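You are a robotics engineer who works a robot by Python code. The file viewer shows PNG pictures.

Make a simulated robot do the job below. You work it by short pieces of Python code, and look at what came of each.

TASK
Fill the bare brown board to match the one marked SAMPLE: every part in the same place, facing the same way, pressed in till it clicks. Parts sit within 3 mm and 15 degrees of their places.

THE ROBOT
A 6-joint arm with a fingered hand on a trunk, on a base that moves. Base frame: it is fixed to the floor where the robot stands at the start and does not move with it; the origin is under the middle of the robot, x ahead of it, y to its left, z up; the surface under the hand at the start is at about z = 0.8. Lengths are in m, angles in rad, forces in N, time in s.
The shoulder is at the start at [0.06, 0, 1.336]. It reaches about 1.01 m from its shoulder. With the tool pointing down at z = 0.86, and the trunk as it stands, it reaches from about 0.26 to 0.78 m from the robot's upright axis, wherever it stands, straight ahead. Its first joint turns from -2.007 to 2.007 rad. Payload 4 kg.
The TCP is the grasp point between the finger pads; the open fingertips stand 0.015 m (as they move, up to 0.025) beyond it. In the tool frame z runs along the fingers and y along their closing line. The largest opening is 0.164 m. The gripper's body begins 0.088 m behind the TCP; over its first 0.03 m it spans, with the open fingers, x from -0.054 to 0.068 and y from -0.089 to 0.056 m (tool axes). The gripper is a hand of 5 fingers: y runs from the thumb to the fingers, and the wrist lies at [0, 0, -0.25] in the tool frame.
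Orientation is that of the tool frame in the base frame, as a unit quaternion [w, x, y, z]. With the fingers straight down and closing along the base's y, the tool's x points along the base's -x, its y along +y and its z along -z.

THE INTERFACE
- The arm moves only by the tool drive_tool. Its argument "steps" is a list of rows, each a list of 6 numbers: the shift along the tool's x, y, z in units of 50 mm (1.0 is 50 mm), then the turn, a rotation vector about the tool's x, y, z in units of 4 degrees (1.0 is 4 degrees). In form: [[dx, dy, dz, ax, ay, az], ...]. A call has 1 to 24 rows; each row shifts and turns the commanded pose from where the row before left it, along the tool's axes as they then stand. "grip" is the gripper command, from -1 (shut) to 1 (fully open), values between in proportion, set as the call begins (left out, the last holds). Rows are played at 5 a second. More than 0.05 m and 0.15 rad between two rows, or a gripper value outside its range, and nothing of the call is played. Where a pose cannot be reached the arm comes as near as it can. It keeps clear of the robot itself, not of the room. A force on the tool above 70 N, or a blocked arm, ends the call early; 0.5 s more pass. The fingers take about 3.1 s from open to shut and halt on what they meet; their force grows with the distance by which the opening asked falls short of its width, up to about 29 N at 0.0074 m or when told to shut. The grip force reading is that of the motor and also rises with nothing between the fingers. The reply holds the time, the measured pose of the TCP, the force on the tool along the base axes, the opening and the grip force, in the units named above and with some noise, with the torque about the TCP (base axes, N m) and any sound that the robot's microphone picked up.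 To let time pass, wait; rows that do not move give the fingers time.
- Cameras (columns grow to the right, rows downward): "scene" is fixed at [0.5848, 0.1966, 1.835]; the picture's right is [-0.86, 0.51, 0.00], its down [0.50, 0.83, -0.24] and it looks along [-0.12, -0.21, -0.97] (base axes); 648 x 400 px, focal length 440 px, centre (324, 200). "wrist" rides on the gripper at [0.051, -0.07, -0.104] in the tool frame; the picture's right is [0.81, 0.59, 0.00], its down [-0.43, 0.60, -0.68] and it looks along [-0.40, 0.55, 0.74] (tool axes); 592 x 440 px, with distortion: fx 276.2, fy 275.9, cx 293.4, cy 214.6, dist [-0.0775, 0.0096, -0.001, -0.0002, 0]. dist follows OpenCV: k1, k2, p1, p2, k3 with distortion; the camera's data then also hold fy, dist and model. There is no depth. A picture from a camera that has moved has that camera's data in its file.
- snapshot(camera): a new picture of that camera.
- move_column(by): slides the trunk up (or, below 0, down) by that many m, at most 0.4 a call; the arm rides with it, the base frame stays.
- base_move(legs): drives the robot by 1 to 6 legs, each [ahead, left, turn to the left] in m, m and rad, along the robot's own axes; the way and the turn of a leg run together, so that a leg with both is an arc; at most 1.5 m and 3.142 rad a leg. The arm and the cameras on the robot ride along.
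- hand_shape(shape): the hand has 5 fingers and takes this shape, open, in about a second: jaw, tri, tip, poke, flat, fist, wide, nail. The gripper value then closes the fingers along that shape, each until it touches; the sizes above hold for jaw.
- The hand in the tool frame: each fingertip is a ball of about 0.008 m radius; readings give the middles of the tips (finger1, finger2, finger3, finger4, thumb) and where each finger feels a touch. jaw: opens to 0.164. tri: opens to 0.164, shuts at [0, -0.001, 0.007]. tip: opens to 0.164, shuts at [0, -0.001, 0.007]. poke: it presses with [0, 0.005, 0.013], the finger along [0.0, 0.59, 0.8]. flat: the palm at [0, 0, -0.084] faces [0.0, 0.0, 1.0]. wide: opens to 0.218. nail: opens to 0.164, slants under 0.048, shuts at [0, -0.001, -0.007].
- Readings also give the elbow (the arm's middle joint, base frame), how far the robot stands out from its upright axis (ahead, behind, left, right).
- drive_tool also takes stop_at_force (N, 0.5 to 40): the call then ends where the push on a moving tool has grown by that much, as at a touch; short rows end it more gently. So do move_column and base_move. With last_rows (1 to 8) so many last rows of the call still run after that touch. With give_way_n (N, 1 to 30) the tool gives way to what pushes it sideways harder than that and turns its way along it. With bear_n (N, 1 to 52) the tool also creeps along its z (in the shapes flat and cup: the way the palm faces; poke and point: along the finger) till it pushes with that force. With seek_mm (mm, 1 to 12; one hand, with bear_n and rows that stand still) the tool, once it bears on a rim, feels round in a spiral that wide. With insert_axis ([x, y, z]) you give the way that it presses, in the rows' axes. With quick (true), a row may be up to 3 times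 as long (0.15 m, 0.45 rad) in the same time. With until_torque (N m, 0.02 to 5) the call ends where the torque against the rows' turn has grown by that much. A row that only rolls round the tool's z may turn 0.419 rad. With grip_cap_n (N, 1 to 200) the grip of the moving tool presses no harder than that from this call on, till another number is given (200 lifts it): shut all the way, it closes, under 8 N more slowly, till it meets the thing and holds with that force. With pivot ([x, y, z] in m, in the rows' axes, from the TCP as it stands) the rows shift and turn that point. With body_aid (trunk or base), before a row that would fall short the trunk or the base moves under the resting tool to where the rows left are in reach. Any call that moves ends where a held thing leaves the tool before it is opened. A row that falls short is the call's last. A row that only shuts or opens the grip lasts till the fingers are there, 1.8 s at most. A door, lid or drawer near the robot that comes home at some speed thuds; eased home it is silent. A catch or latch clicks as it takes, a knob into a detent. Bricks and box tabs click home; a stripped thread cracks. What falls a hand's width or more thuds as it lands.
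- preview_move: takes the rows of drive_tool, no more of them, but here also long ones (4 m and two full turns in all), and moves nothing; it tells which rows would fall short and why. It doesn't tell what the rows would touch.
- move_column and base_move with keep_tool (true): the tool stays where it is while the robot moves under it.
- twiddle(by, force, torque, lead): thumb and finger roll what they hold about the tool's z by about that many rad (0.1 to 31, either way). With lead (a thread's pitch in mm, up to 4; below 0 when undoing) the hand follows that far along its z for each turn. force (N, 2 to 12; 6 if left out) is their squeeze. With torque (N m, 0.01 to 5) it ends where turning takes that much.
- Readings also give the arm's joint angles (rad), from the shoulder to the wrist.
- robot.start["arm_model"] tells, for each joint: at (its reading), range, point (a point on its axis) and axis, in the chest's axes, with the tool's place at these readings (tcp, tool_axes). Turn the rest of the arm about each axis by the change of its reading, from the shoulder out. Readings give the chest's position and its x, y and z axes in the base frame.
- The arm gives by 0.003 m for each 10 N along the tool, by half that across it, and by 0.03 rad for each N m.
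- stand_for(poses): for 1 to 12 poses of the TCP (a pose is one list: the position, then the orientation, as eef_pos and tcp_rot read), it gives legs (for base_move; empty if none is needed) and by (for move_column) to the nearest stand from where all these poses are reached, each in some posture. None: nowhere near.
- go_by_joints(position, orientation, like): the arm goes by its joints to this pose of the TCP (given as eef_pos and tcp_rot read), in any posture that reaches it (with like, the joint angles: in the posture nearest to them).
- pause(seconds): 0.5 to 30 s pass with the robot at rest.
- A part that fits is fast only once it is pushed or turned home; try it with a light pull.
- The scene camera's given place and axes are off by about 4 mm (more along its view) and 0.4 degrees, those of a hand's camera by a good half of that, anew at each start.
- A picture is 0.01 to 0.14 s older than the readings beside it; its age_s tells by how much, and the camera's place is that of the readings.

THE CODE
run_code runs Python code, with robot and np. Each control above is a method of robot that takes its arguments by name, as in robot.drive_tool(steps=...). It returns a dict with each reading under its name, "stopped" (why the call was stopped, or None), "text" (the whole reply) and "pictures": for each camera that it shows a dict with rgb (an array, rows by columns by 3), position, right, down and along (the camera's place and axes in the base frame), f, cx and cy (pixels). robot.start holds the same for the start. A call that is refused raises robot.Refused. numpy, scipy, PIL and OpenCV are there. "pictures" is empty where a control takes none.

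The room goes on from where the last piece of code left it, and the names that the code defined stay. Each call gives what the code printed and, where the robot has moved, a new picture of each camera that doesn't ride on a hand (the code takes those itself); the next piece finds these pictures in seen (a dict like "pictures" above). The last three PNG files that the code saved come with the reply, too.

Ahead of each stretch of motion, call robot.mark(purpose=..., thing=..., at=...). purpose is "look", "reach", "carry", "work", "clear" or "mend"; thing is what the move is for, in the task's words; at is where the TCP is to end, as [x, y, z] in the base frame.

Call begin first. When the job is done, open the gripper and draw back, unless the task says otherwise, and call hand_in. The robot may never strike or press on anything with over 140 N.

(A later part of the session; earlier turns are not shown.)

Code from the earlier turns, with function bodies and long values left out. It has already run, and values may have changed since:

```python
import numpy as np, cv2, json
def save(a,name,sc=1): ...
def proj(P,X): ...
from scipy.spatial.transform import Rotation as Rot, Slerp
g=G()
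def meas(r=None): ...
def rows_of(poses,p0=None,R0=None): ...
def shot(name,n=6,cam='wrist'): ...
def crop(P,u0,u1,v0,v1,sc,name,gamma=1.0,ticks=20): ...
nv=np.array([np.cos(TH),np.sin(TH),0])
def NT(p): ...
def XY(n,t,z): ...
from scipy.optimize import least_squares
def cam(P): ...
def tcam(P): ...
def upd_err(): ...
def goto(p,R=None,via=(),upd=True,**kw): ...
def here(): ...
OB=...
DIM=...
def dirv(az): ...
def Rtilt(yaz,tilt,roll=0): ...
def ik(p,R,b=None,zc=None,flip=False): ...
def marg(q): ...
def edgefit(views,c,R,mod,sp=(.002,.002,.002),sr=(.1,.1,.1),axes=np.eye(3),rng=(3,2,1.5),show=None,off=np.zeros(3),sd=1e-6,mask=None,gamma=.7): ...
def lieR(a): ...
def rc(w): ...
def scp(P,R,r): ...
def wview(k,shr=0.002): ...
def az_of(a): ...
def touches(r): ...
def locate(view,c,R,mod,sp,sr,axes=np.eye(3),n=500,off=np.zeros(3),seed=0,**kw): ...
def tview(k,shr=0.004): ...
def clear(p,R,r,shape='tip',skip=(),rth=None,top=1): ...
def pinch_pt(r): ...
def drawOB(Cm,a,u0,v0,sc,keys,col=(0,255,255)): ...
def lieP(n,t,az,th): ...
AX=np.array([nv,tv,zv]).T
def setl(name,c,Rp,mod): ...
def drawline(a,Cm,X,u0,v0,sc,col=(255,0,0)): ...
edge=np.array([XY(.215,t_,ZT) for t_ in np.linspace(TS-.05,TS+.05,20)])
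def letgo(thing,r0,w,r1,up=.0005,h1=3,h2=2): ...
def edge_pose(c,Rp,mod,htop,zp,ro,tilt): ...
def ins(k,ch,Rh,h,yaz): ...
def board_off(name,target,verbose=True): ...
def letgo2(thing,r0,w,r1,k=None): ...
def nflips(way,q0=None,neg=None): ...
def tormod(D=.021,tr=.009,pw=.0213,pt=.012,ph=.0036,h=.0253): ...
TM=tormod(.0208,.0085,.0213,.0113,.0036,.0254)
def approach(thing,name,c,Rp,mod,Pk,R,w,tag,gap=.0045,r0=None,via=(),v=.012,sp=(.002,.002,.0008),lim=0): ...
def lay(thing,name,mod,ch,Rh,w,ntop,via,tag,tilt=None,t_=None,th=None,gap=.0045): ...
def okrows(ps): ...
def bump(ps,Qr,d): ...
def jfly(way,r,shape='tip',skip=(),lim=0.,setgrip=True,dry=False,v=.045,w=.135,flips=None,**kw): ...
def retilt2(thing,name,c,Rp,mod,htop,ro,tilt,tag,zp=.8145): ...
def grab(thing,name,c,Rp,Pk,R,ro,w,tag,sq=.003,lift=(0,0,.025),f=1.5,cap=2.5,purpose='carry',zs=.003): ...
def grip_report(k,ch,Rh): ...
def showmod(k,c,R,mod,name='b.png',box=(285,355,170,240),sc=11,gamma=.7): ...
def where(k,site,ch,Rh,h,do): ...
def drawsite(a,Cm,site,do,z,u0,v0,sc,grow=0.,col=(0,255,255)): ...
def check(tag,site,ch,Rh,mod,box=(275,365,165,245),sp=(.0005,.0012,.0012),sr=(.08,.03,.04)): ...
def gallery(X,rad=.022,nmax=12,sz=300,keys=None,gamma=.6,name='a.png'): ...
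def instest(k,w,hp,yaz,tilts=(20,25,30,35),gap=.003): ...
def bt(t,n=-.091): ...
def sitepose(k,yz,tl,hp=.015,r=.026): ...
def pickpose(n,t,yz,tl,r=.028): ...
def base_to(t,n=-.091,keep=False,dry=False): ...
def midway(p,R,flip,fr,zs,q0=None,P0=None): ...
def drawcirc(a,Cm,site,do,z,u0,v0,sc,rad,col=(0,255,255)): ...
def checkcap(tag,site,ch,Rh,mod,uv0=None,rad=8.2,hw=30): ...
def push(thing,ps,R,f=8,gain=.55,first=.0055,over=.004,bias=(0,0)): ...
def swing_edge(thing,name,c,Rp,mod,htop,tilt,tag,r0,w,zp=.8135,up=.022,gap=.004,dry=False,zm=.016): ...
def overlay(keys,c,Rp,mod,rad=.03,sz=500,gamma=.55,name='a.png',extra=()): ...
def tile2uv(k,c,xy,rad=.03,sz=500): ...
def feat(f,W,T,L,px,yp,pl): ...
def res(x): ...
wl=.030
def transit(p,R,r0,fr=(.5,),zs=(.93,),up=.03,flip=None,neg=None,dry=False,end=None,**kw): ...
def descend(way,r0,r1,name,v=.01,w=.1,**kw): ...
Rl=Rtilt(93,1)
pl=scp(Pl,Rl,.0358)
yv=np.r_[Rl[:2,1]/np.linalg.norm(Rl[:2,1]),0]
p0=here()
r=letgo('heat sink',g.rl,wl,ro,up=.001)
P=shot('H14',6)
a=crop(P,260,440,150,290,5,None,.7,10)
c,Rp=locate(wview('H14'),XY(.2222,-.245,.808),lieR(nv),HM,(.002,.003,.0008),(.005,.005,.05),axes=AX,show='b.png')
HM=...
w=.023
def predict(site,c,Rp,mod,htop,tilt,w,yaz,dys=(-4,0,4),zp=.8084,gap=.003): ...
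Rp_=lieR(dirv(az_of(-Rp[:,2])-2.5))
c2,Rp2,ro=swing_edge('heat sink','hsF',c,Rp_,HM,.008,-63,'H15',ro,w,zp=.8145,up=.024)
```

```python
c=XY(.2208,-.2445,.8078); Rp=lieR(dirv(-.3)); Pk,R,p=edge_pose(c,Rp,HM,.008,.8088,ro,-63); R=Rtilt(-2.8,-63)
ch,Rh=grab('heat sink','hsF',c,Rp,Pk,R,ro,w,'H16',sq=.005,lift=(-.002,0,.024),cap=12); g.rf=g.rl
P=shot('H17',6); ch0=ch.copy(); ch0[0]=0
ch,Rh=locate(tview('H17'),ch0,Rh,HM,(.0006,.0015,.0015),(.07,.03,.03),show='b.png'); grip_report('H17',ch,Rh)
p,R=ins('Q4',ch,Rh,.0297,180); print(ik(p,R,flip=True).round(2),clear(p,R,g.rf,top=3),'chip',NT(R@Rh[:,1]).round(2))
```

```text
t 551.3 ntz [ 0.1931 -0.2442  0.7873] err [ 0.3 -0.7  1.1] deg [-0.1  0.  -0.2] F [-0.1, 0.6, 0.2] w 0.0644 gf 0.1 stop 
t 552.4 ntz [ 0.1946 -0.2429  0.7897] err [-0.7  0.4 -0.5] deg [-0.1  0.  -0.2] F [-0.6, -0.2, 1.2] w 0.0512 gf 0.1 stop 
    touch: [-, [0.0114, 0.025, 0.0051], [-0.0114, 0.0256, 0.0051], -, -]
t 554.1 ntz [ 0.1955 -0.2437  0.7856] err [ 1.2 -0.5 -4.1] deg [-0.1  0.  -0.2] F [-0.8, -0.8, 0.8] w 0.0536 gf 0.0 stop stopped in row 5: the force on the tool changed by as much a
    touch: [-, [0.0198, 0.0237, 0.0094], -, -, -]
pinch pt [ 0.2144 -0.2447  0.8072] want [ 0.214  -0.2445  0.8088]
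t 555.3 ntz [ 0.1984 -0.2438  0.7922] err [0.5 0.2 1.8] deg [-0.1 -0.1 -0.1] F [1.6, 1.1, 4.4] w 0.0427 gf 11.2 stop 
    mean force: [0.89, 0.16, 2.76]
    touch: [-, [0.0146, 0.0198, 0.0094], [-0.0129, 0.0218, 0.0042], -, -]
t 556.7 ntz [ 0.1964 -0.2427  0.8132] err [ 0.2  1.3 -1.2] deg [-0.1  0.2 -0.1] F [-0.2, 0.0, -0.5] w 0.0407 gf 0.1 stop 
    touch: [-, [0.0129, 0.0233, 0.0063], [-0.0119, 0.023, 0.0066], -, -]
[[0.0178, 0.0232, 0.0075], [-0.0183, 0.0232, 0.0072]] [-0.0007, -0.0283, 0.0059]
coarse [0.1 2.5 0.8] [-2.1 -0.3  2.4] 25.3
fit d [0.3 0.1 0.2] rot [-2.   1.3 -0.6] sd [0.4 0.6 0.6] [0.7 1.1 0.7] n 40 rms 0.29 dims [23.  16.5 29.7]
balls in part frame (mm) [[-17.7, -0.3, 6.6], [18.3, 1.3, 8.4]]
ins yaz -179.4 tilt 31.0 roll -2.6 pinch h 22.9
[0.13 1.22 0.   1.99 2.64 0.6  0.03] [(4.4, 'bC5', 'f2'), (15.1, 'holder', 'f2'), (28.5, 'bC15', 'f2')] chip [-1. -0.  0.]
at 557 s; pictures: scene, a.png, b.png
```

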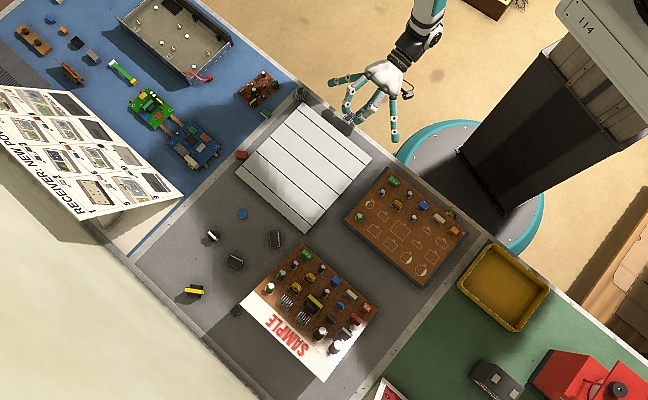

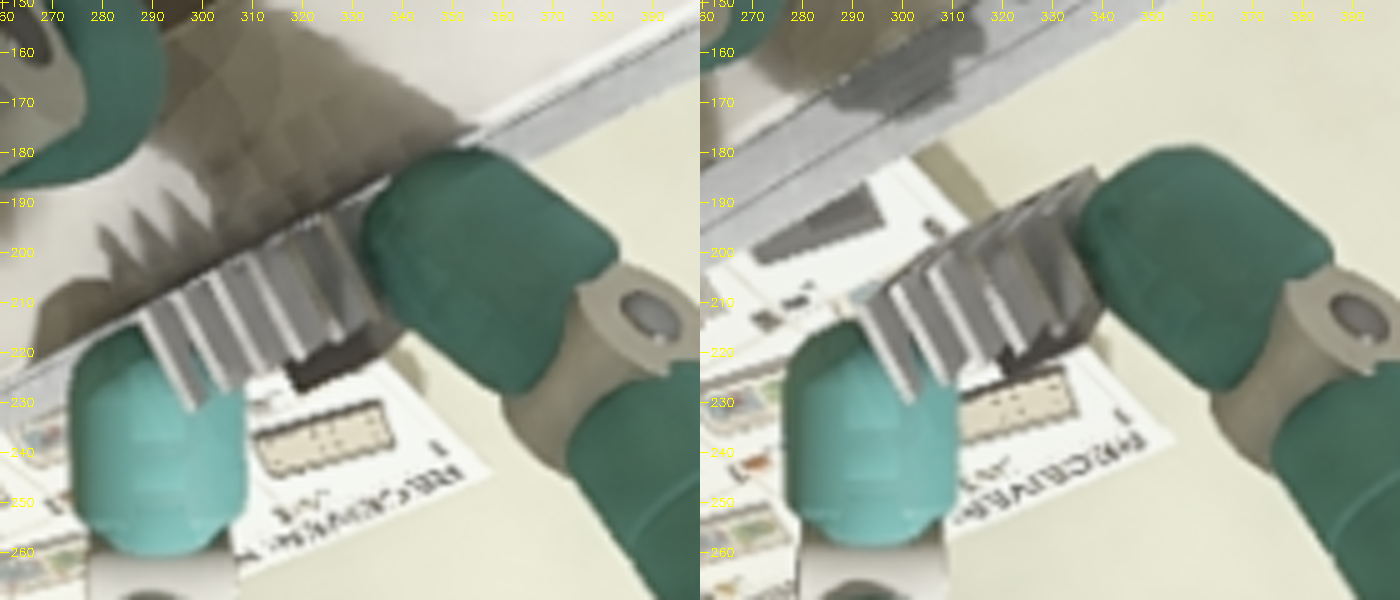

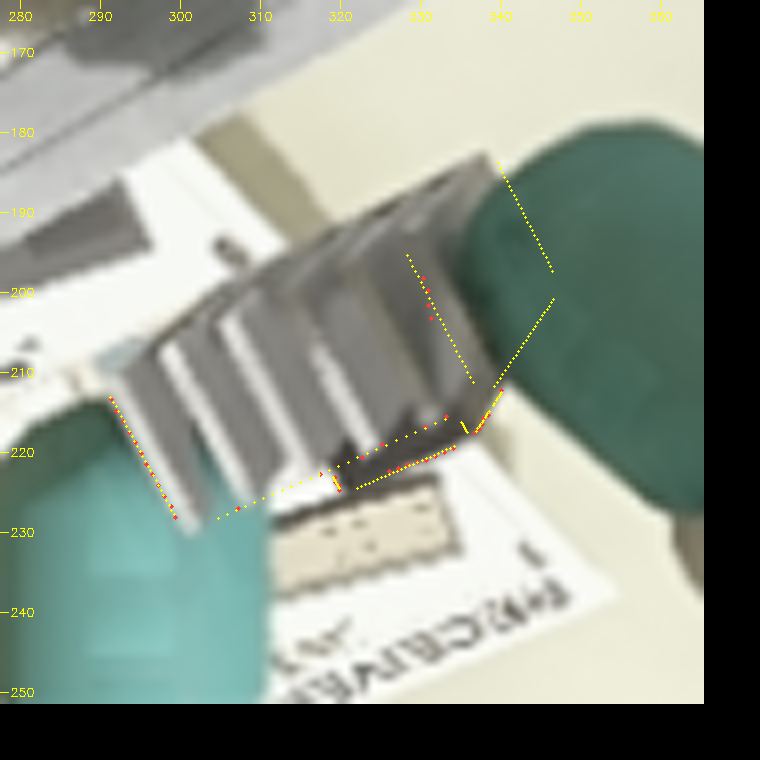

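```python
def carry180(thing,site,p,R,tag,zs=(.955,.96),hover=.011,off=(.001,.001)):
    robot.mark(purpose='carry',thing=thing,at=list(p))
    way,fl=midway(p,R,True,(.35,.75),zs)
    way=[(here()+XY(0,0,.03),g.R)]+way+[(p+[0,0,.04],R)]; fl=nflips(way[:1])+fl+[True]
    r=jfly(way,g.rf,flips=fl,w=.149,setgrip=False); print(r['joint angles'])
    if r['stopped'] or not touches(r): return r,None
    r=goto(p+XY(off[0],off[1],hover),R,v=.009)
    P=shot(tag,6); do=board_off(tag,site); save(crop(P,240,400,140,270,6,None,.7,10),'a.png'); print(r['fingertips'][1:3],r['joint angles']); return r,do
r,do=carry180('heat sink','Q4',p,R,'H18')
```

```text
[ 0.43  0.96  0.    2.29 -0.02 -0.51 -0.05]
[ 0.2   0.9   0.    2.1   1.62  0.17 -0.  ]
clearance 15.6 ('table', 'th') 0 / 26
t 563.6 ntz [ 0.4168 -0.0181  0.9269] err [-0.4  0.5  1.3] deg [-0.1  0.3 -0.3] F [-0.3, -0.5, -0.5] w 0.0412 gf 0.0 stop 
    touch: [-, [0.0118, 0.0223, 0.0075], [-0.0124, 0.0232, 0.0055], -, -]
[0.127, 1.087, 0.0, 2.091, 2.623, 0.574, 0.052]
t 565.1 ntz [ 0.4174 -0.0194  0.8966] err [-0.1 -1.9  0. ] deg [-0.1  0.2 -0.2] F [-0.5, -0.6, -0.7] w 0.0404 gf 0.1 stop 
    touch: [-, [0.012, 0.0235, 0.0082], [-0.0116, 0.0237, 0.0068], -, -]
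board offset mm [1.24 0.17] [('L9', 1, [1.5, -0.2]), ('T8', -1, [1.1, 0.1]), ('Q3', 1, [1.2, 0.0]), ('C10', 1, [1.3, -0.3]), ('C2', -1, [1.5, 0.9]), ('D7', -1, [0.8, 0.3]), ('D7', 1, [1.0, 0.5]), ('V12', 1, [1.3, 1.0]), ('L6', -1, [1.1, 1.2])]
[[0.0175, 0.0233, 0.0073], [-0.0175, 0.0238, 0.0068]] [0.122, 1.178, 0.0, 2.023, 2.644, 0.593, 0.031]
at 565 s; pictures: scene, a.png
```

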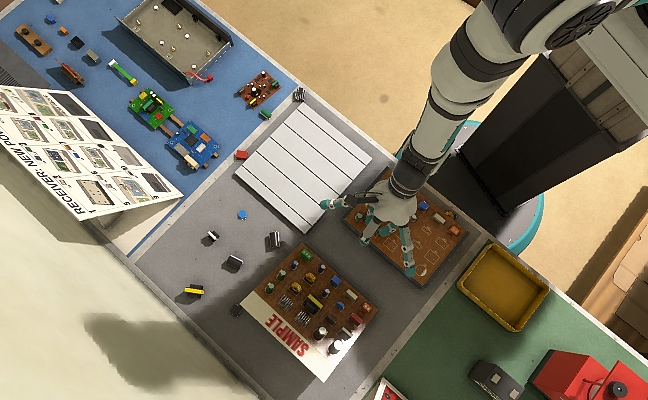

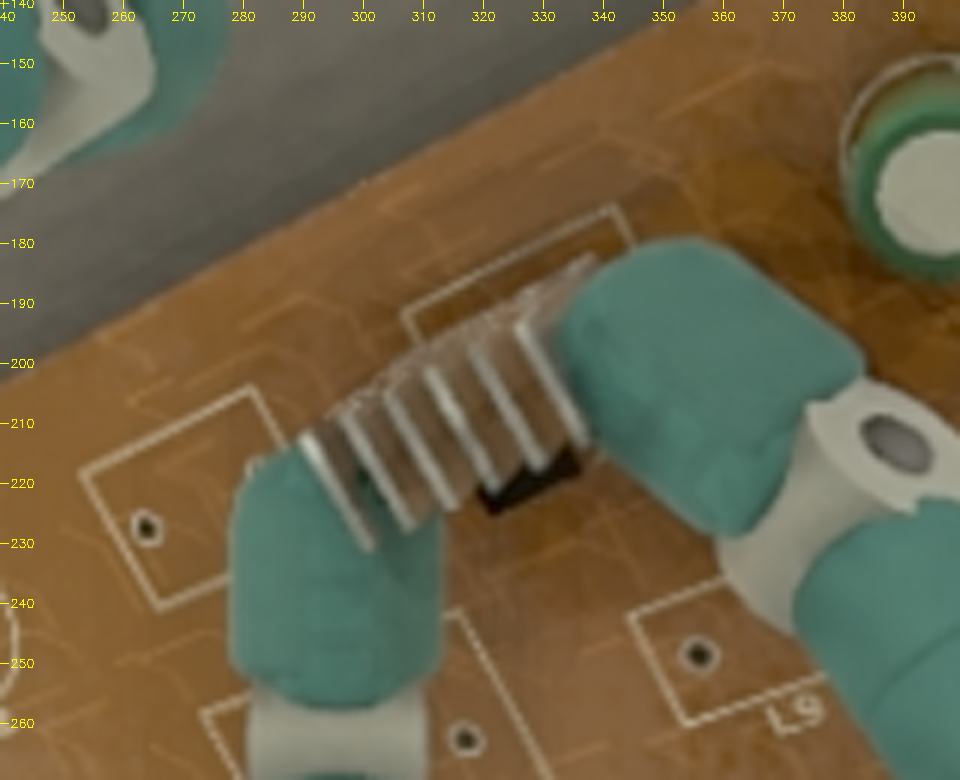

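```python
P=g.pics['H18']; a=crop(P,280,350,170,240,13,None,.7,5); save(a,'a.png'); showmod('H18',ch,Rh,HM,'b.png',box=(280,350,170,240),sc=13);
```

```text
at 565 s; pictures: a.png, b.png
```

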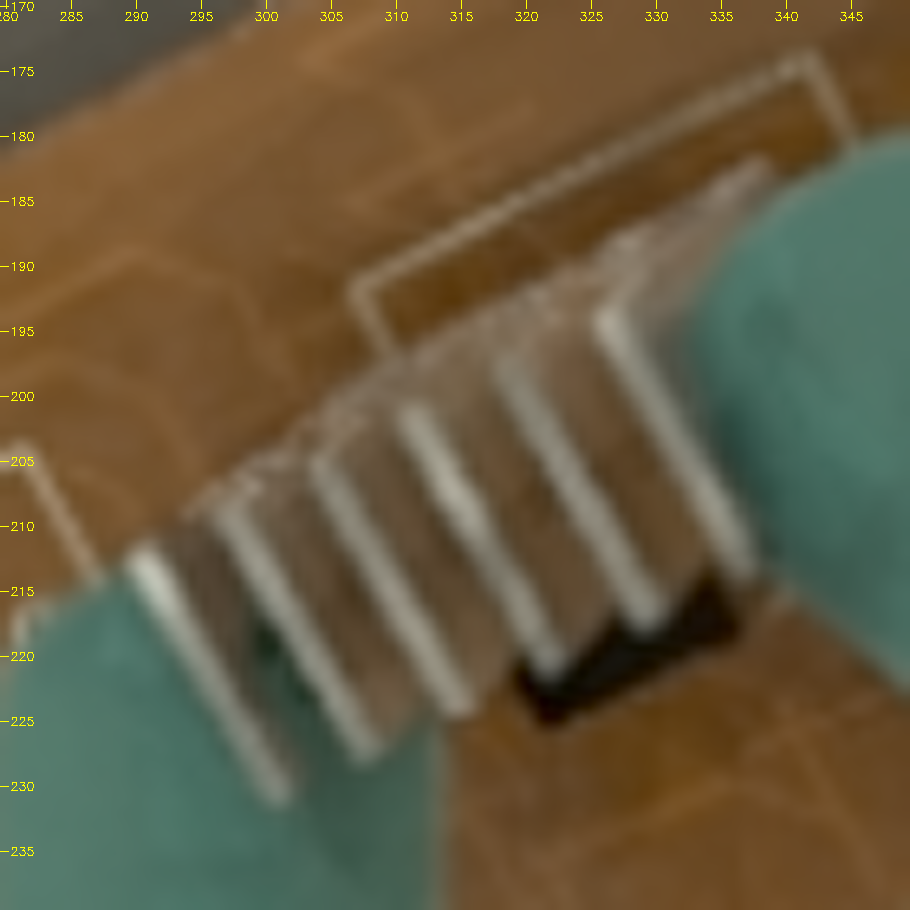

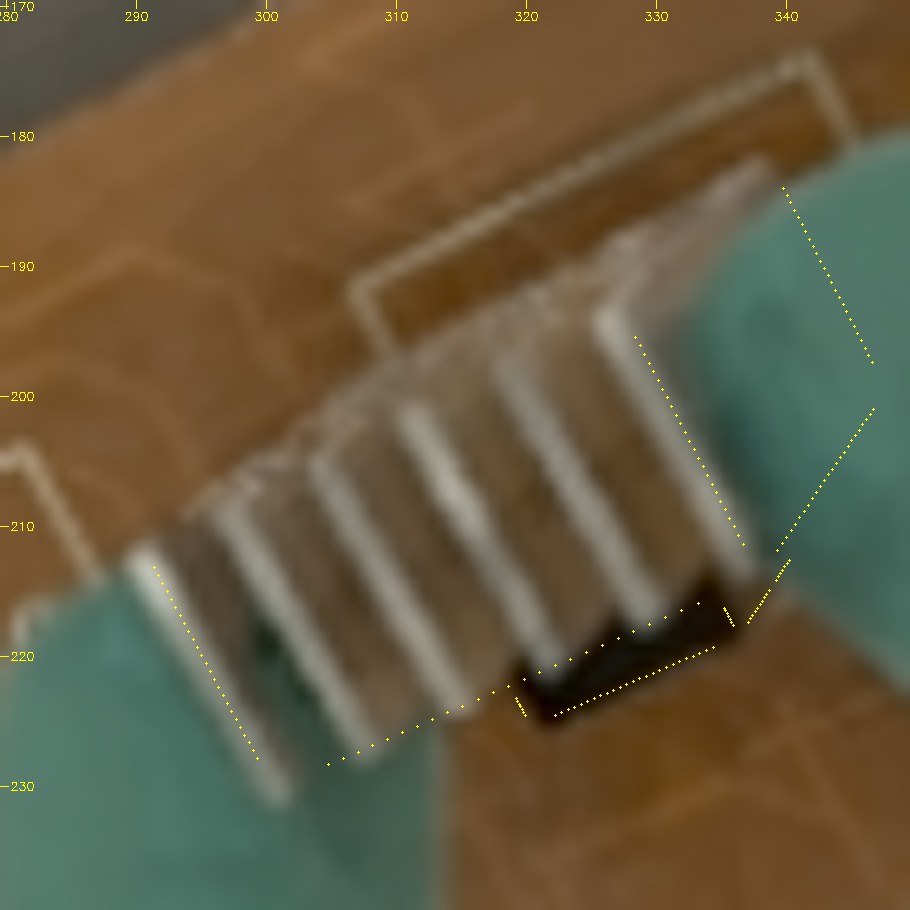

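```python
def ptfit(k,c0,R0,pts,uvs,sp=(.0005,.002,.002),sr=(.08,.04,.04),sig=.4):
    Cm=tcam(k); L=np.array(pts); mk=lambda x:(c0+x[:3],Rot.from_rotvec(x[3:6]).as_matrix()@R0)
    res=lambda x:np.r_[((proj(Cm,mk(x)[0]+(L*(1+x[6]))@mk(x)[1].T)-uvs)/sig).ravel(),x[:3]/sp,x[3:6]/sr,x[6]/.02]
    s=least_squares(res,np.zeros(7),x_scale=[1e-3]*3+[.02]*4); print('res',s.fun.round(1),(s.x[:3]*1e3).round(1),np.degrees(s.x[3:6]).round(1),round(s.x[6],3)); return mk(s.x)
HP=np.array([(11.1,-8.25,14.9),(11.1,3.75,14.9),(-11.1,-8.25,14.9),(-11.1,3.75,14.9),(-11.75,-8.25,-14.9),(5.2,8.25,1.9),(-5.2,8.25,1.9)])*1e-3
ch0=ch.copy(); ch0[0]=0.0002
ch2,Rh2=ptfit('H18',ch0,Rh,HP,np.array([(290.0,211.6),(301.4,231.4),(326.0,192.8),(337.2,214.0),(338.7,181.2),(321.5,225.5),(336.5,218.2)]))
grip_report('H18',ch2,Rh2); where('H18','Q4',ch2,Rh2,.0297,do); where('H18','Q4',ch,Rh,.0297,do)
a=crop(P,280,350,170,240,13,None,.7,5); drawsite(a,cam('H18'),'Q4',do,0,280,170,13,.0018); save(a,'a.png')
```

```text
res [ 0.5  0.1  0.1 -1.  -0.7  0.5  0.5 -0.3 -0.1 -0.3 -1.2  0.7  0.8  0.4  0.4  0.1  0.   0.  -0.3 -0.7  0.7] [0.2 0.2 0. ] [ 0.1 -0.8 -1.6] 0.014
balls in part frame (mm) [[-17.4, 0.3, 6.7], [17.5, 1.2, 8.6]]
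base [-1.2 -0.9 11. ] pins [-1.2 -0.9  7. ] lean n,t [0.2 0.1] yaw 1.7
base [-1.1 -0.9 11.1] pins [-1.1 -0.9  7.1] lean n,t [ 0.3 -0. ] yaw -0.1
at 565 s; pictures: a.png
```

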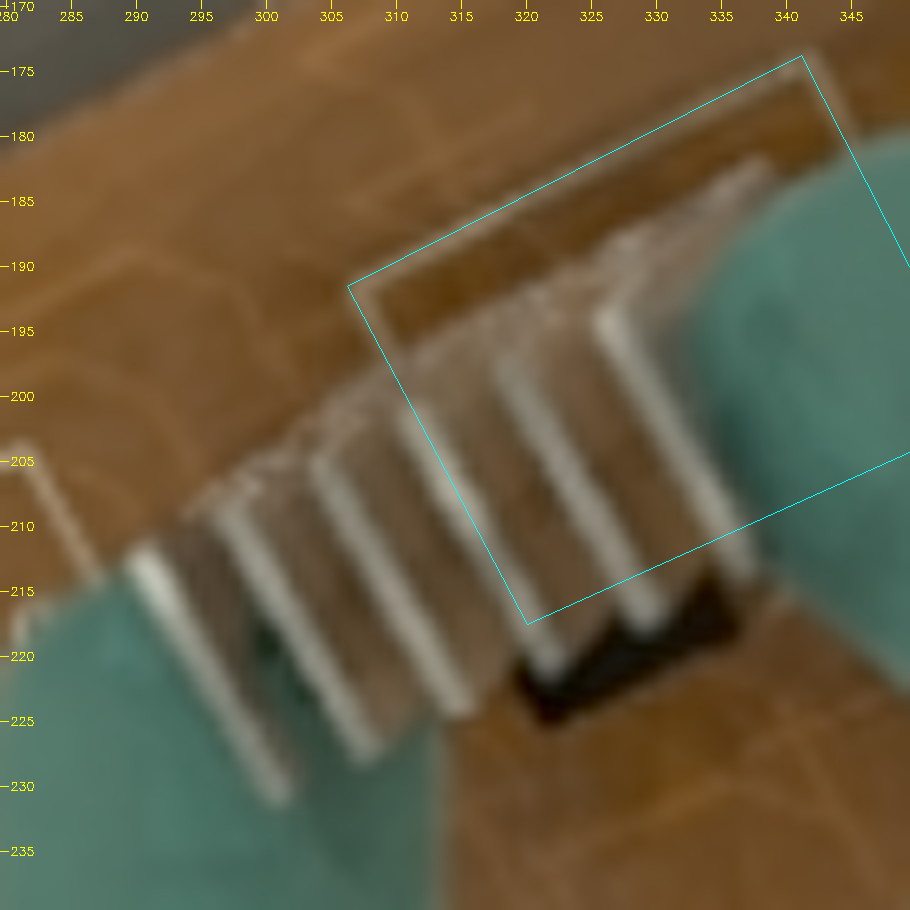

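```python
ch,Rh=ch2,Rh2; do=do+XY(-.0001,-.0004,0)
p,R=ins('Q4',ch,Rh,.0297,180); ps=p+do; print(ik(ps,R,flip=True).round(2))
r=push('heat sink',ps,R,9,over=.005)
P=shot('H19',6); a=crop(P,280,360,165,245,11,None,.7,5); drawsite(a,cam('H19'),'Q4',do,0,280,165,11,.0018); save(a,'a.png')
```

```text
ins yaz 178.7 tilt 30.8 roll -2.7 pinch h 22.9
[0.12 1.21 0.   1.99 2.67 0.6  0.04]
t 568.2 ntz [ 0.419  -0.0192  0.8831] err [0.5 0.4 2.5] deg [-0.3  0.3 -0.1] F [-0.5, -1.6, 5.8] w 0.0411 gf 0.0 stop 
    touch: [-, [0.0115, 0.0208, 0.008], [-0.0134, 0.0221, 0.0058], -, -]
    heard: snap
vs seat (n,t,z mm) [ 0.6  0.3 -2.5] SNAP
at 568 s; pictures: scene, a.png
```

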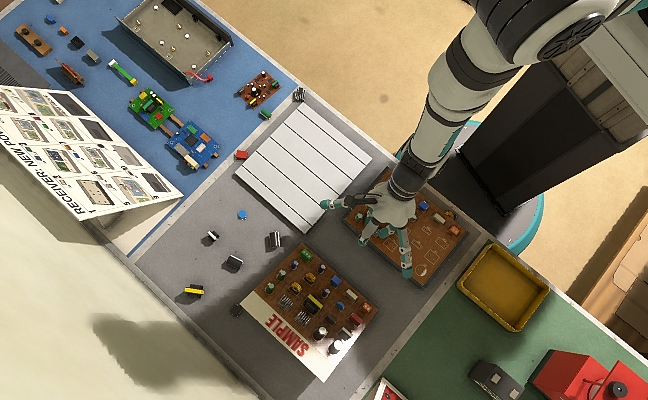

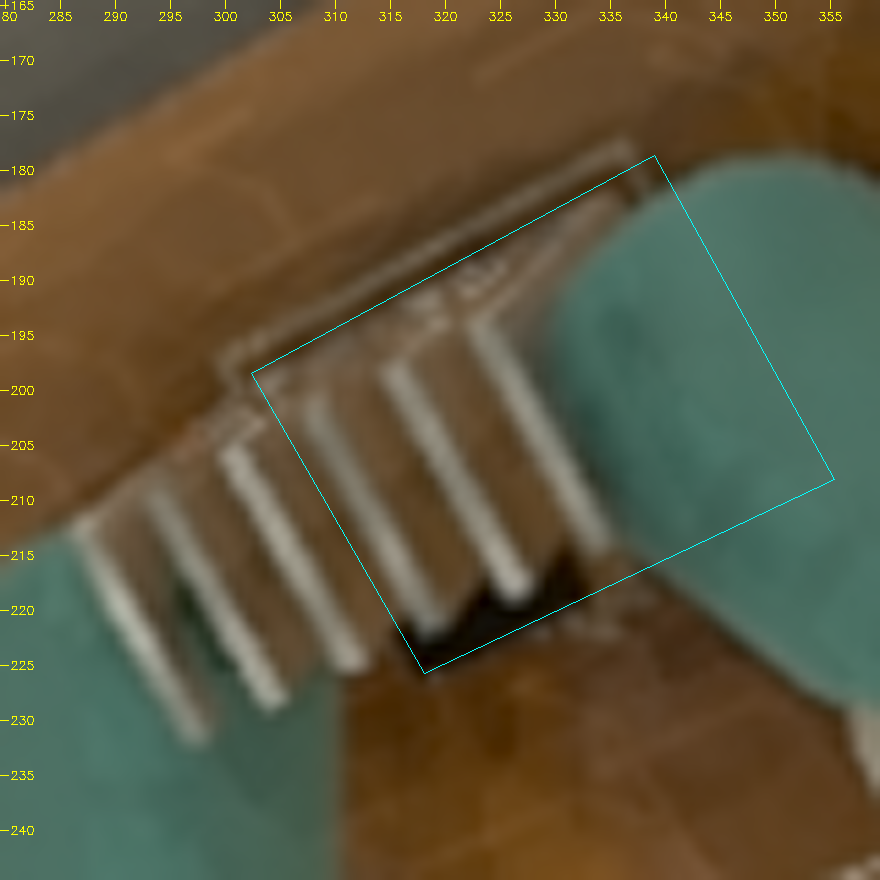

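```python
upd_err(); ro=rc(w+.0065)
r=letgo2('heat sink',g.rf,w,ro,'Q4')
P2=shot('H20',4); save(crop(P2,250,420,150,270,6,None,.7,10),'a.png')
gallery(XY(.2492,.0925,.806),rad=.03,name='b.png',nmax=8)
```

```text
t 569.3 ntz [ 0.4224 -0.0185  0.8863] err [ 0.1  0.8 -0.1] deg [-0.2  0.2 -0.1] F [-0.2, 1.3, 5.0] w 0.0471 gf 0.0 stop 
    mean force: [-0.48, 0.49, 5.37]
    touch: [-, [0.0124, 0.0266, 0.0056], [-0.0115, 0.0254, 0.0058], -, -]
t 570.6 ntz [ 0.4247 -0.0176  0.8865] err [-0.6  1.7 -2.2] deg [-0.1  0.  -0.1] F [0.0, 0.5, 2.9] w 0.0534 gf 0.0 stop 
    mean force: [-0.26, 1.02, 3.2]
    touch: [-, [0.0119, 0.0293, 0.0057], [-0.0129, 0.0296, 0.0063], -, -]
t 571.8 ntz [ 0.4252 -0.0185  0.8866] err [-0.6  0.7 -2.6] deg [-0.1  0.  -0.1] F [-0.3, 0.0, 0.2] w 0.0613 gf 0.0 stop 
    mean force: [0.08, -0.03, 0.25]
x [22.7 21.5] want 22.8 free no pop
at 572 s; pictures: scene, a.png, b.png
```

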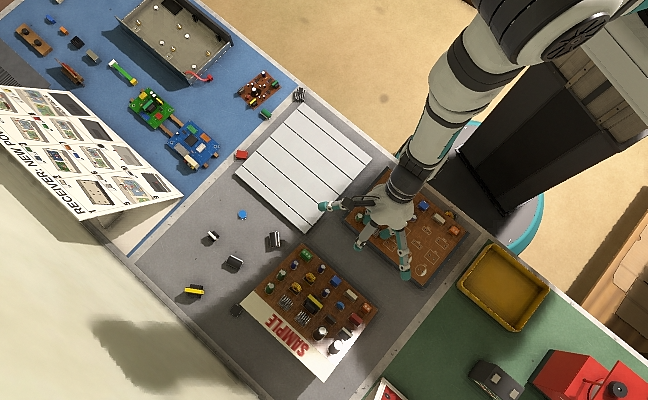

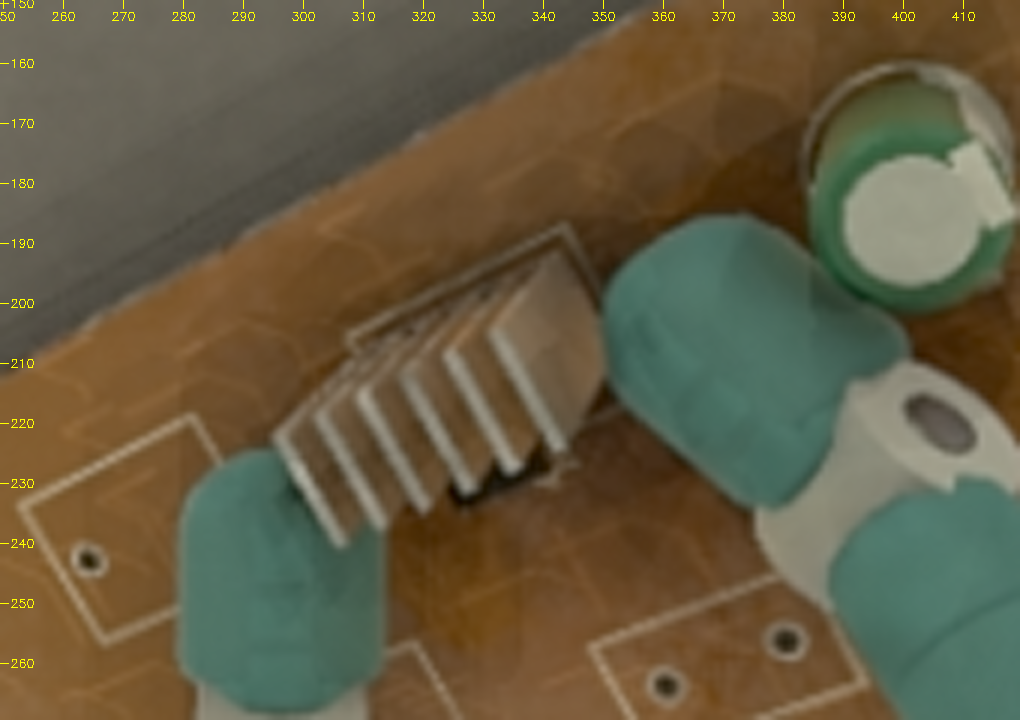

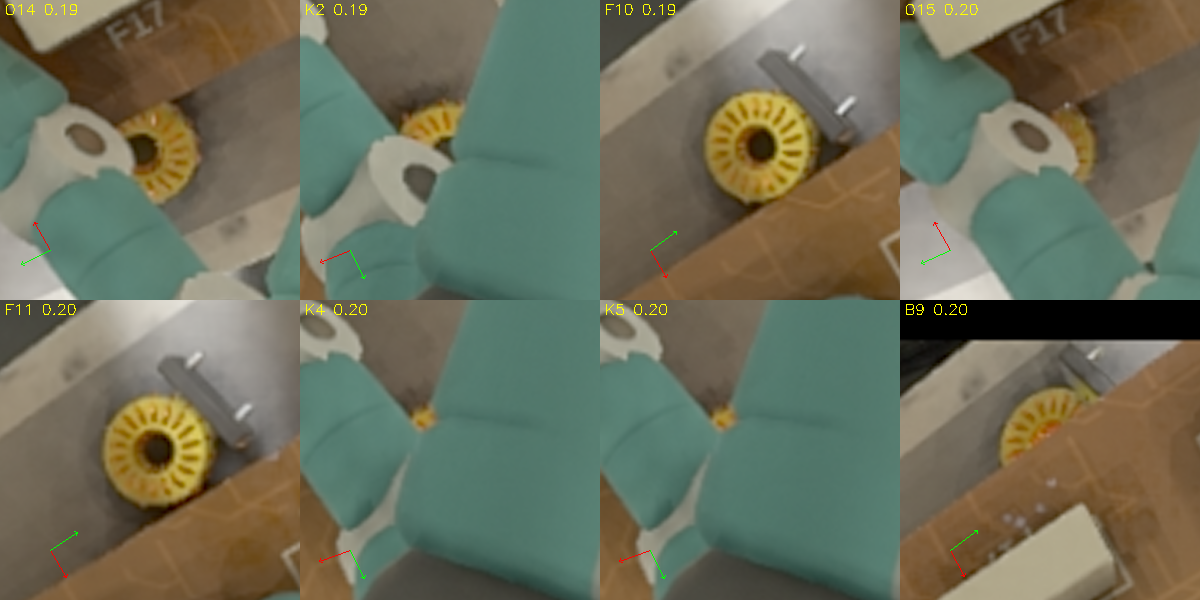

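```python
c,Rp=lieP(.2492,.0925,103,.0113)
c,Rp=edgefit([wview(k) for k in('F10','F11','O14')],c,Rp,TM,sp=(.002,.002,.001),sr=(.005,.005,.05),axes=AX,rng=(2,1.5,1.5)); print(NT(c),az_of(-Rp[:,2]))
overlay(['F10','F11','O14'],c,Rp,TM,rad=.025); setl('torF',c,Rp,TM)
wl=.0254; ro0=ro; ro=rc(wl+.007)
for yz in(10,4):
 for of in(.002,.004):
  for tl in(-32,-28,-24):
    R=Rtilt(yz,tl); Pk=np.r_[(c-dirv(13)*of)[:2],.8086]; q=ik(scp(Pk,R,ro),R); print(yz,of,tl,clear(scp(Pk,R,ro),R,ro,skip=('ltorF','table'),top=2),clear(scp(Pk,R,rc(wl)-.003),R,rc(wl)-.003,skip=('ltorF','table'),top=1),q.round(2)[3:],round(marg(q),2))
R=Rtilt(-90,3); print(ik(scp(XY(.223,-.2,.809),R,.035),R).round(2),clear(scp(XY(.223,-.2,.809),R,.04),R,.04,top=3))
```

```text
fit d [ 0.4 -0.5 -2.1] rot [-0.3  0.   3.9] sd [0.1 0.1 0.5] [0.4 0.3 0.4] n 190 rms 0.75 dims [21.3 11.3 25.4]
[0.2496 0.092  0.8035] 106.94091912822576
10 0.002 -32 [(0.2, 'holder', 'f3'), (20.0, 'bF17', 'f3')] (-0.4, 'holder', 'f3') [ 2.15 -0.34 -1.15 -0.39] 0.26
10 0.002 -28 [(-1.2, 'holder', 'f3'), (17.7, 'bF17', 'f3')] (-2.2, 'holder', 'f3') [ 2.17 -0.28 -1.07 -0.36] 0.34
10 0.002 -24 [(-2.8, 'holder', 'f3'), (15.1, 'bF17', 'f3')] (-4.8, 'holder', 'f3') [ 2.19 -0.24 -0.98 -0.33] 0.38
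10 0.004 -32 [(2.1, 'holder', 'f3'), (21.9, 'bF17', 'f3')] (1.6, 'holder', 'f3') [ 2.15 -0.34 -1.16 -0.4 ] 0.26
10 0.004 -28 [(0.8, 'holder', 'f3'), (19.7, 'bF17', 'f3')] (-0.3, 'holder', 'f3') [ 2.17 -0.29 -1.08 -0.36] 0.34
10 0.004 -24 [(-0.9, 'holder', 'f3'), (17.1, 'bF17', 'f3')] (-2.8, 'holder', 'f3') [ 2.19 -0.24 -0.99 -0.34] 0.38
4 0.002 -32 [(2.7, 'holder', 'f3'), (23.1, 'bF17', 'f3')] (2.0, 'holder', 'f3') [ 2.16 -0.21 -1.21 -0.25] 0.2
4 0.002 -28 [(1.7, 'holder', 'f3'), (21.1, 'bF17', 'f3')] (0.5, 'holder', 'f3') [ 2.18 -0.18 -1.12 -0.23] 0.3
4 0.002 -24 [(0.2, 'holder', 'f3'), (18.5, 'bF17', 'f3')] (-1.9, 'holder', 'f3') [ 2.19 -0.15 -1.02 -0.21] 0.37
4 0.004 -32 [(4.6, 'holder', 'f3'), (25.0, 'bF17', 'f3')] (4.0, 'holder', 'f3') [ 2.16 -0.22 -1.21 -0.26] 0.2
4 0.004 -28 [(3.6, 'holder', 'f3'), (23.0, 'bF17', 'f3')] (2.5, 'holder', 'f3') [ 2.18 -0.18 -1.12 -0.23] 0.29
4 0.004 -24 [(2.1, 'holder', 'f3'), (20.5, 'bF17', 'f3')] (0.1, 'holder', 'f3') [ 2.2  -0.15 -1.02 -0.21] 0.37
[0.56 1.31 0.   1.81 0.51 0.07 0.2 ] [(2.0, 'table', 'f2'), (2.6, 'plate', 'f2'), (24.9, 'holder', 'f1')]
at 572 s; pictures: a.png
```

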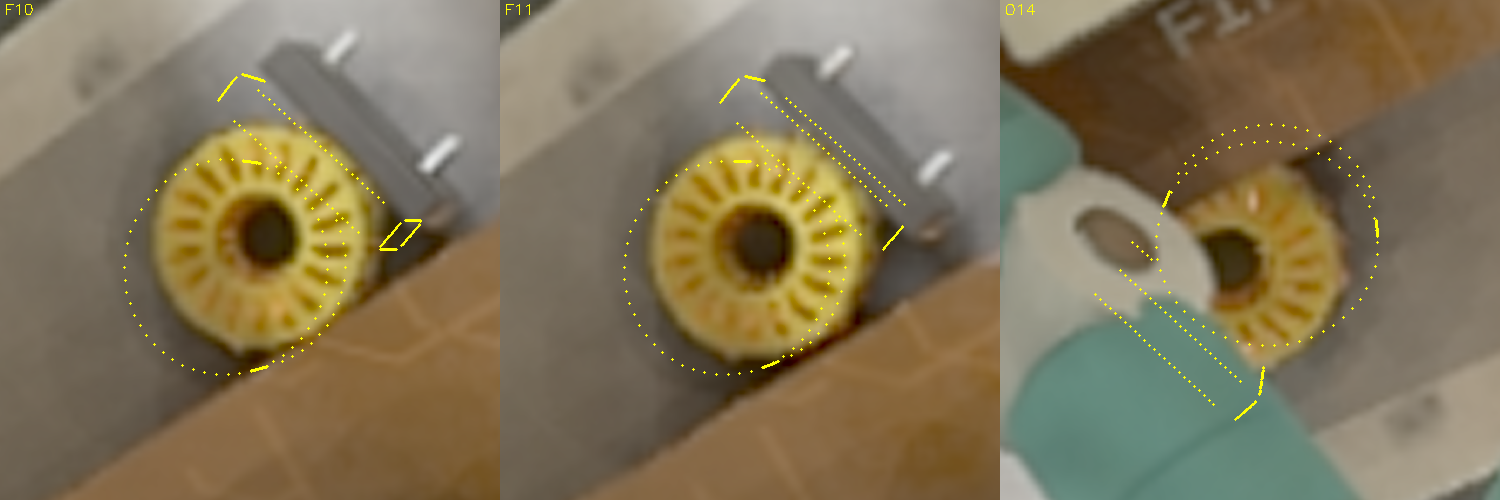

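```python
c,Rp=lieP(.2485,.0968,103,.0113)
c,Rp=edgefit([wview(k) for k in('F10','F11','O14')],c,Rp,TM,sp=(.002,.002,.0006),sr=(.005,.005,.05),axes=AX,rng=(2.5,1.5,1.5)); print(NT(c),az_of(-Rp[:,2]))
overlay(['F10','F11','O14'],c,Rp,TM,rad=.025); setl('torF',c,Rp,TM)
for yz in(10,5):
 for of in(.002,.0035):
  for tl in(-30,-26):
    R=Rtilt(yz,tl); Pk=np.r_[(c-dirv(13)*of)[:2],.8086]; q=ik(scp(Pk,R,ro),R); print(yz,of,tl,clear(scp(Pk,R,ro),R,ro,skip=('ltorF','table'),top=2),clear(scp(Pk,R,rc(wl)-.003),R,rc(wl)-.003,skip=('ltorF','table'),top=1),q.round(2)[3:],round(marg(q),2))
```

```text
fit d [ 0.8 -0.5 -0.9] rot [ 0.1 -0.   1.6] sd [0.1 0.1 0.4] [0.3 0.3 0.4] n 214 rms 0.58 dims [21.3 11.3 25.4]
[0.2493 0.0963 0.8048] 104.56293639215842
10 0.002 -30 [(-0.2, 'holder', 'f3'), (19.1, 'bF17', 'f3')] (-0.9, 'holder', 'f3') [ 2.17 -0.29 -1.12 -0.36] 0.29
10 0.002 -26 [(-1.7, 'holder', 'f3'), (16.5, 'bF17', 'f3')] (-3.3, 'holder', 'f3') [ 2.18 -0.25 -1.04 -0.33] 0.38
10 0.0035 -30 [(1.3, 'holder', 'f3'), (20.6, 'bF17', 'f3')] (0.6, 'holder', 'f3') [ 2.17 -0.3  -1.13 -0.36] 0.29
10 0.0035 -26 [(-0.2, 'holder', 'f3'), (18.0, 'bF17', 'f3')] (-1.8, 'holder', 'f3') [ 2.18 -0.25 -1.04 -0.33] 0.37
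5 0.002 -30 [(2.2, 'holder', 'f3'), (21.8, 'bF17', 'f3')] (1.1, 'holder', 'f3') [ 2.17 -0.2  -1.17 -0.24] 0.25
5 0.002 -26 [(0.7, 'holder', 'f3'), (19.3, 'bF17', 'f3')] (-0.9, 'holder', 'f3') [ 2.19 -0.16 -1.07 -0.22] 0.34
5 0.0035 -30 [(3.7, 'holder', 'f3'), (23.3, 'bF17', 'f3')] (2.6, 'holder', 'f3') [ 2.17 -0.2  -1.17 -0.25] 0.25
5 0.0035 -26 [(2.2, 'holder', 'f3'), (20.8, 'bF17', 'f3')] (0.6, 'holder', 'f3') [ 2.19 -0.17 -1.07 -0.23] 0.34
at 572 s; pictures: a.png
```

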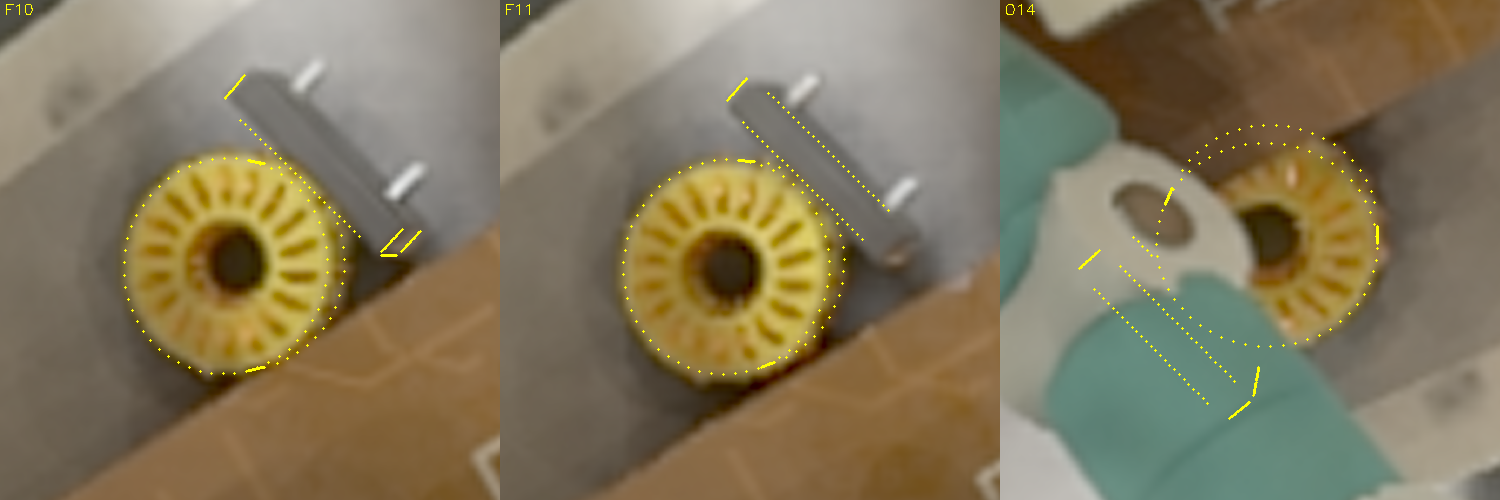

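```python
R=Rtilt(6,-30); Pk=np.r_[(c-dirv(14)*.003)[:2],.8086]; p=scp(Pk,R,ro)
robot.mark(purpose='reach',thing='toroid',at=list(p))
r=transit(p+XY(-.008,0,.07),R,ro0,fr=(.3,.7),zs=(.955,.94),neg=True,up=.032,dry=True); print(g.Qr[:,3:].round(2))
```

```text
[-0.07  0.89  0.    2.15  1.8   0.05 -0.05]
[-0.45  1.05  0.    2.42  0.64 -0.66 -0.19]
clearance 3.0 ('bQ4', 'f2') 0 / 28
every row is in reach
fingertips at the last pose, as now bent (base frame): [[0.155, 0.241, 0.893], [0.242, 0.172, 0.922], [0.25, 0.129, 0.934], [0.2, 0.027, 0.95], [0.184, 0.131, 0.905]] 28
[[ 2.02  2.66  0.57  0.06]
 [ 2.05  2.57  0.51  0.06]
 [ 2.06  2.46  0.45  0.04]
 [ 2.07  2.35  0.38  0.03]
 [ 2.08  2.25  0.32  0.01]
 [ 2.09  2.16  0.26 -0.  ]
 [ 2.1   2.06  0.21 -0.01]
 [ 2.11  1.97  0.15 -0.03]
 [ 2.13  1.89  0.1  -0.04]
 [ 2.14  1.8   0.05 -0.05]
 [ 2.15  1.71 -0.   -0.06]
 [ 2.16  1.63 -0.06 -0.07]
 [ 2.17  1.55 -0.11 -0.08]
 [ 2.19  1.47 -0.16 -0.09]
 [ 2.21  1.38 -0.21 -0.1 ]
 [ 2.23  1.3  -0.26 -0.11]
 [ 2.25  1.21 -0.31 -0.12]
 [ 2.27  1.13 -0.37 -0.13]
 [ 2.3   1.03 -0.42 -0.14]
 [ 2.33  0.94 -0.48 -0.15]
 [ 2.36  0.84 -0.54 -0.17]
 [ 2.39  0.72 -0.61 -0.18]
 [ 2.42  0.6  -0.69 -0.2 ]
 [ 2.44  0.44 -0.78 -0.21]
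 [ 2.45  0.25 -0.9  -0.24]
 [ 2.43  0.01 -1.05 -0.27]
 [ 2.4  -0.16 -1.15 -0.29]
 [ 2.38 -0.23 -1.19 -0.29]]
at 572 s; pictures: scene
```

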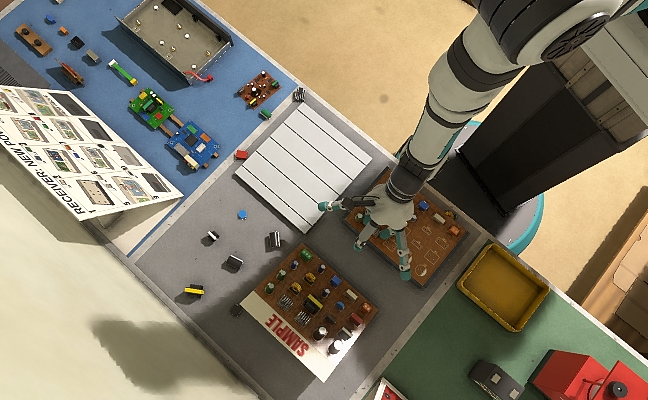

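```python
ps_=r[::2]+[r[-1],(p+[0,0,.03]-g.e,R),(p-[0,0,.004]-g.e,R)]
print(robot.preview_move(steps=rows_of(ps_))['text'][:400])
```

```text
every row is in reach
fingertips at the last pose, as now bent (base frame): [[0.096, 0.241, 0.785], [0.195, 0.186, 0.804], [0.212, 0.145, 0.804], [0.188, 0.035, 0.786], [0.149, 0.141, 0.769]]
at 572 s; pictures: scene
```

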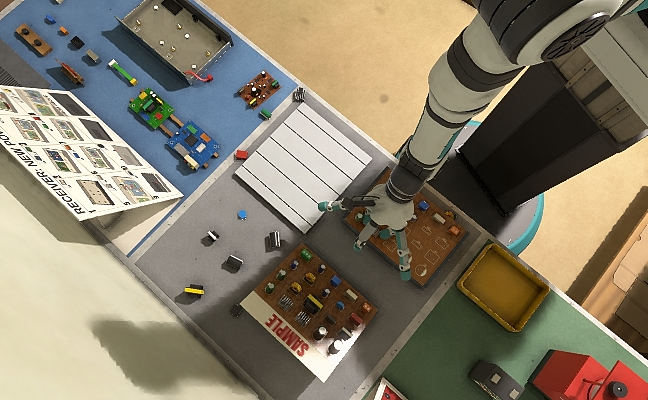

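```python
r=transit(p+XY(-.008,0,.07),R,ro0,fr=(.3,.7),zs=(.955,.94),neg=True,up=.032); print(r['joint angles'])
if not r['stopped']:
    r=descend([(p+XY(-.006,0,.035),R),(p+XY(-.002,0,.012),R)],ro0,ro,'torF',v=.012)
    P=shot('T40',6); c,Rp=locate(wview('T40'),c,Rp,TM,(.0012,.002,.001),(.005,.005,.02),axes=AX,show='b.png'); print(NT(c),az_of(-Rp[:,2]),NT(pinch_pt(ro)),r['fingertips'][1:3])
    a=crop(P,230,430,130,290,5,None,.7,10); drawOB(cam('T40'),a,230,130,5,['holder']); save(a,'a.png')
```

```text
[-0.07  0.89  0.    2.15  1.8   0.05 -0.05]
[-0.45  1.05  0.    2.42  0.64 -0.66 -0.19]
clearance 3.0 ('bQ4', 'f2') 0 / 28
t 579.5 ntz [0.207  0.0912 0.8675] err [ 1.  -0.8 -0.5] deg [0.1 0.1 0.2] F [-0.2, 0.2, -0.6] w 0.0613 gf 0.0 stop 
[0.023, 1.463, 0.0, 2.384, -0.232, -1.194, -0.298]
clearance 4.7 ('holder', 'f3') 6 / 7
t 581.2 ntz [0.2116 0.093  0.8104] err [-0.9  0.5  0.4] deg [ 0.1  0.1 -0. ] F [0.0, 0.5, 0.5] w 0.0657 gf 0.1 stop 
coarse [1.2 0.5 0.8] [-0.1  0.2 -1.4] 19.0
fit d [ 1.2 -0.4 -0.8] rot [ 1.3  0.1 -0.8] sd [0.9 0.2 0.4] [0.5 0.3 0.5] n 99 rms 0.52 dims [21.3 11.3 25.4]
[0.2517 0.0964 0.8047] 102.3957855290256 [0.2437 0.0964 0.821 ] [[0.0235, 0.0332, 0.0072], [-0.0238, 0.0331, 0.0069]]
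at 581 s; pictures: scene, b.png, a.png
```

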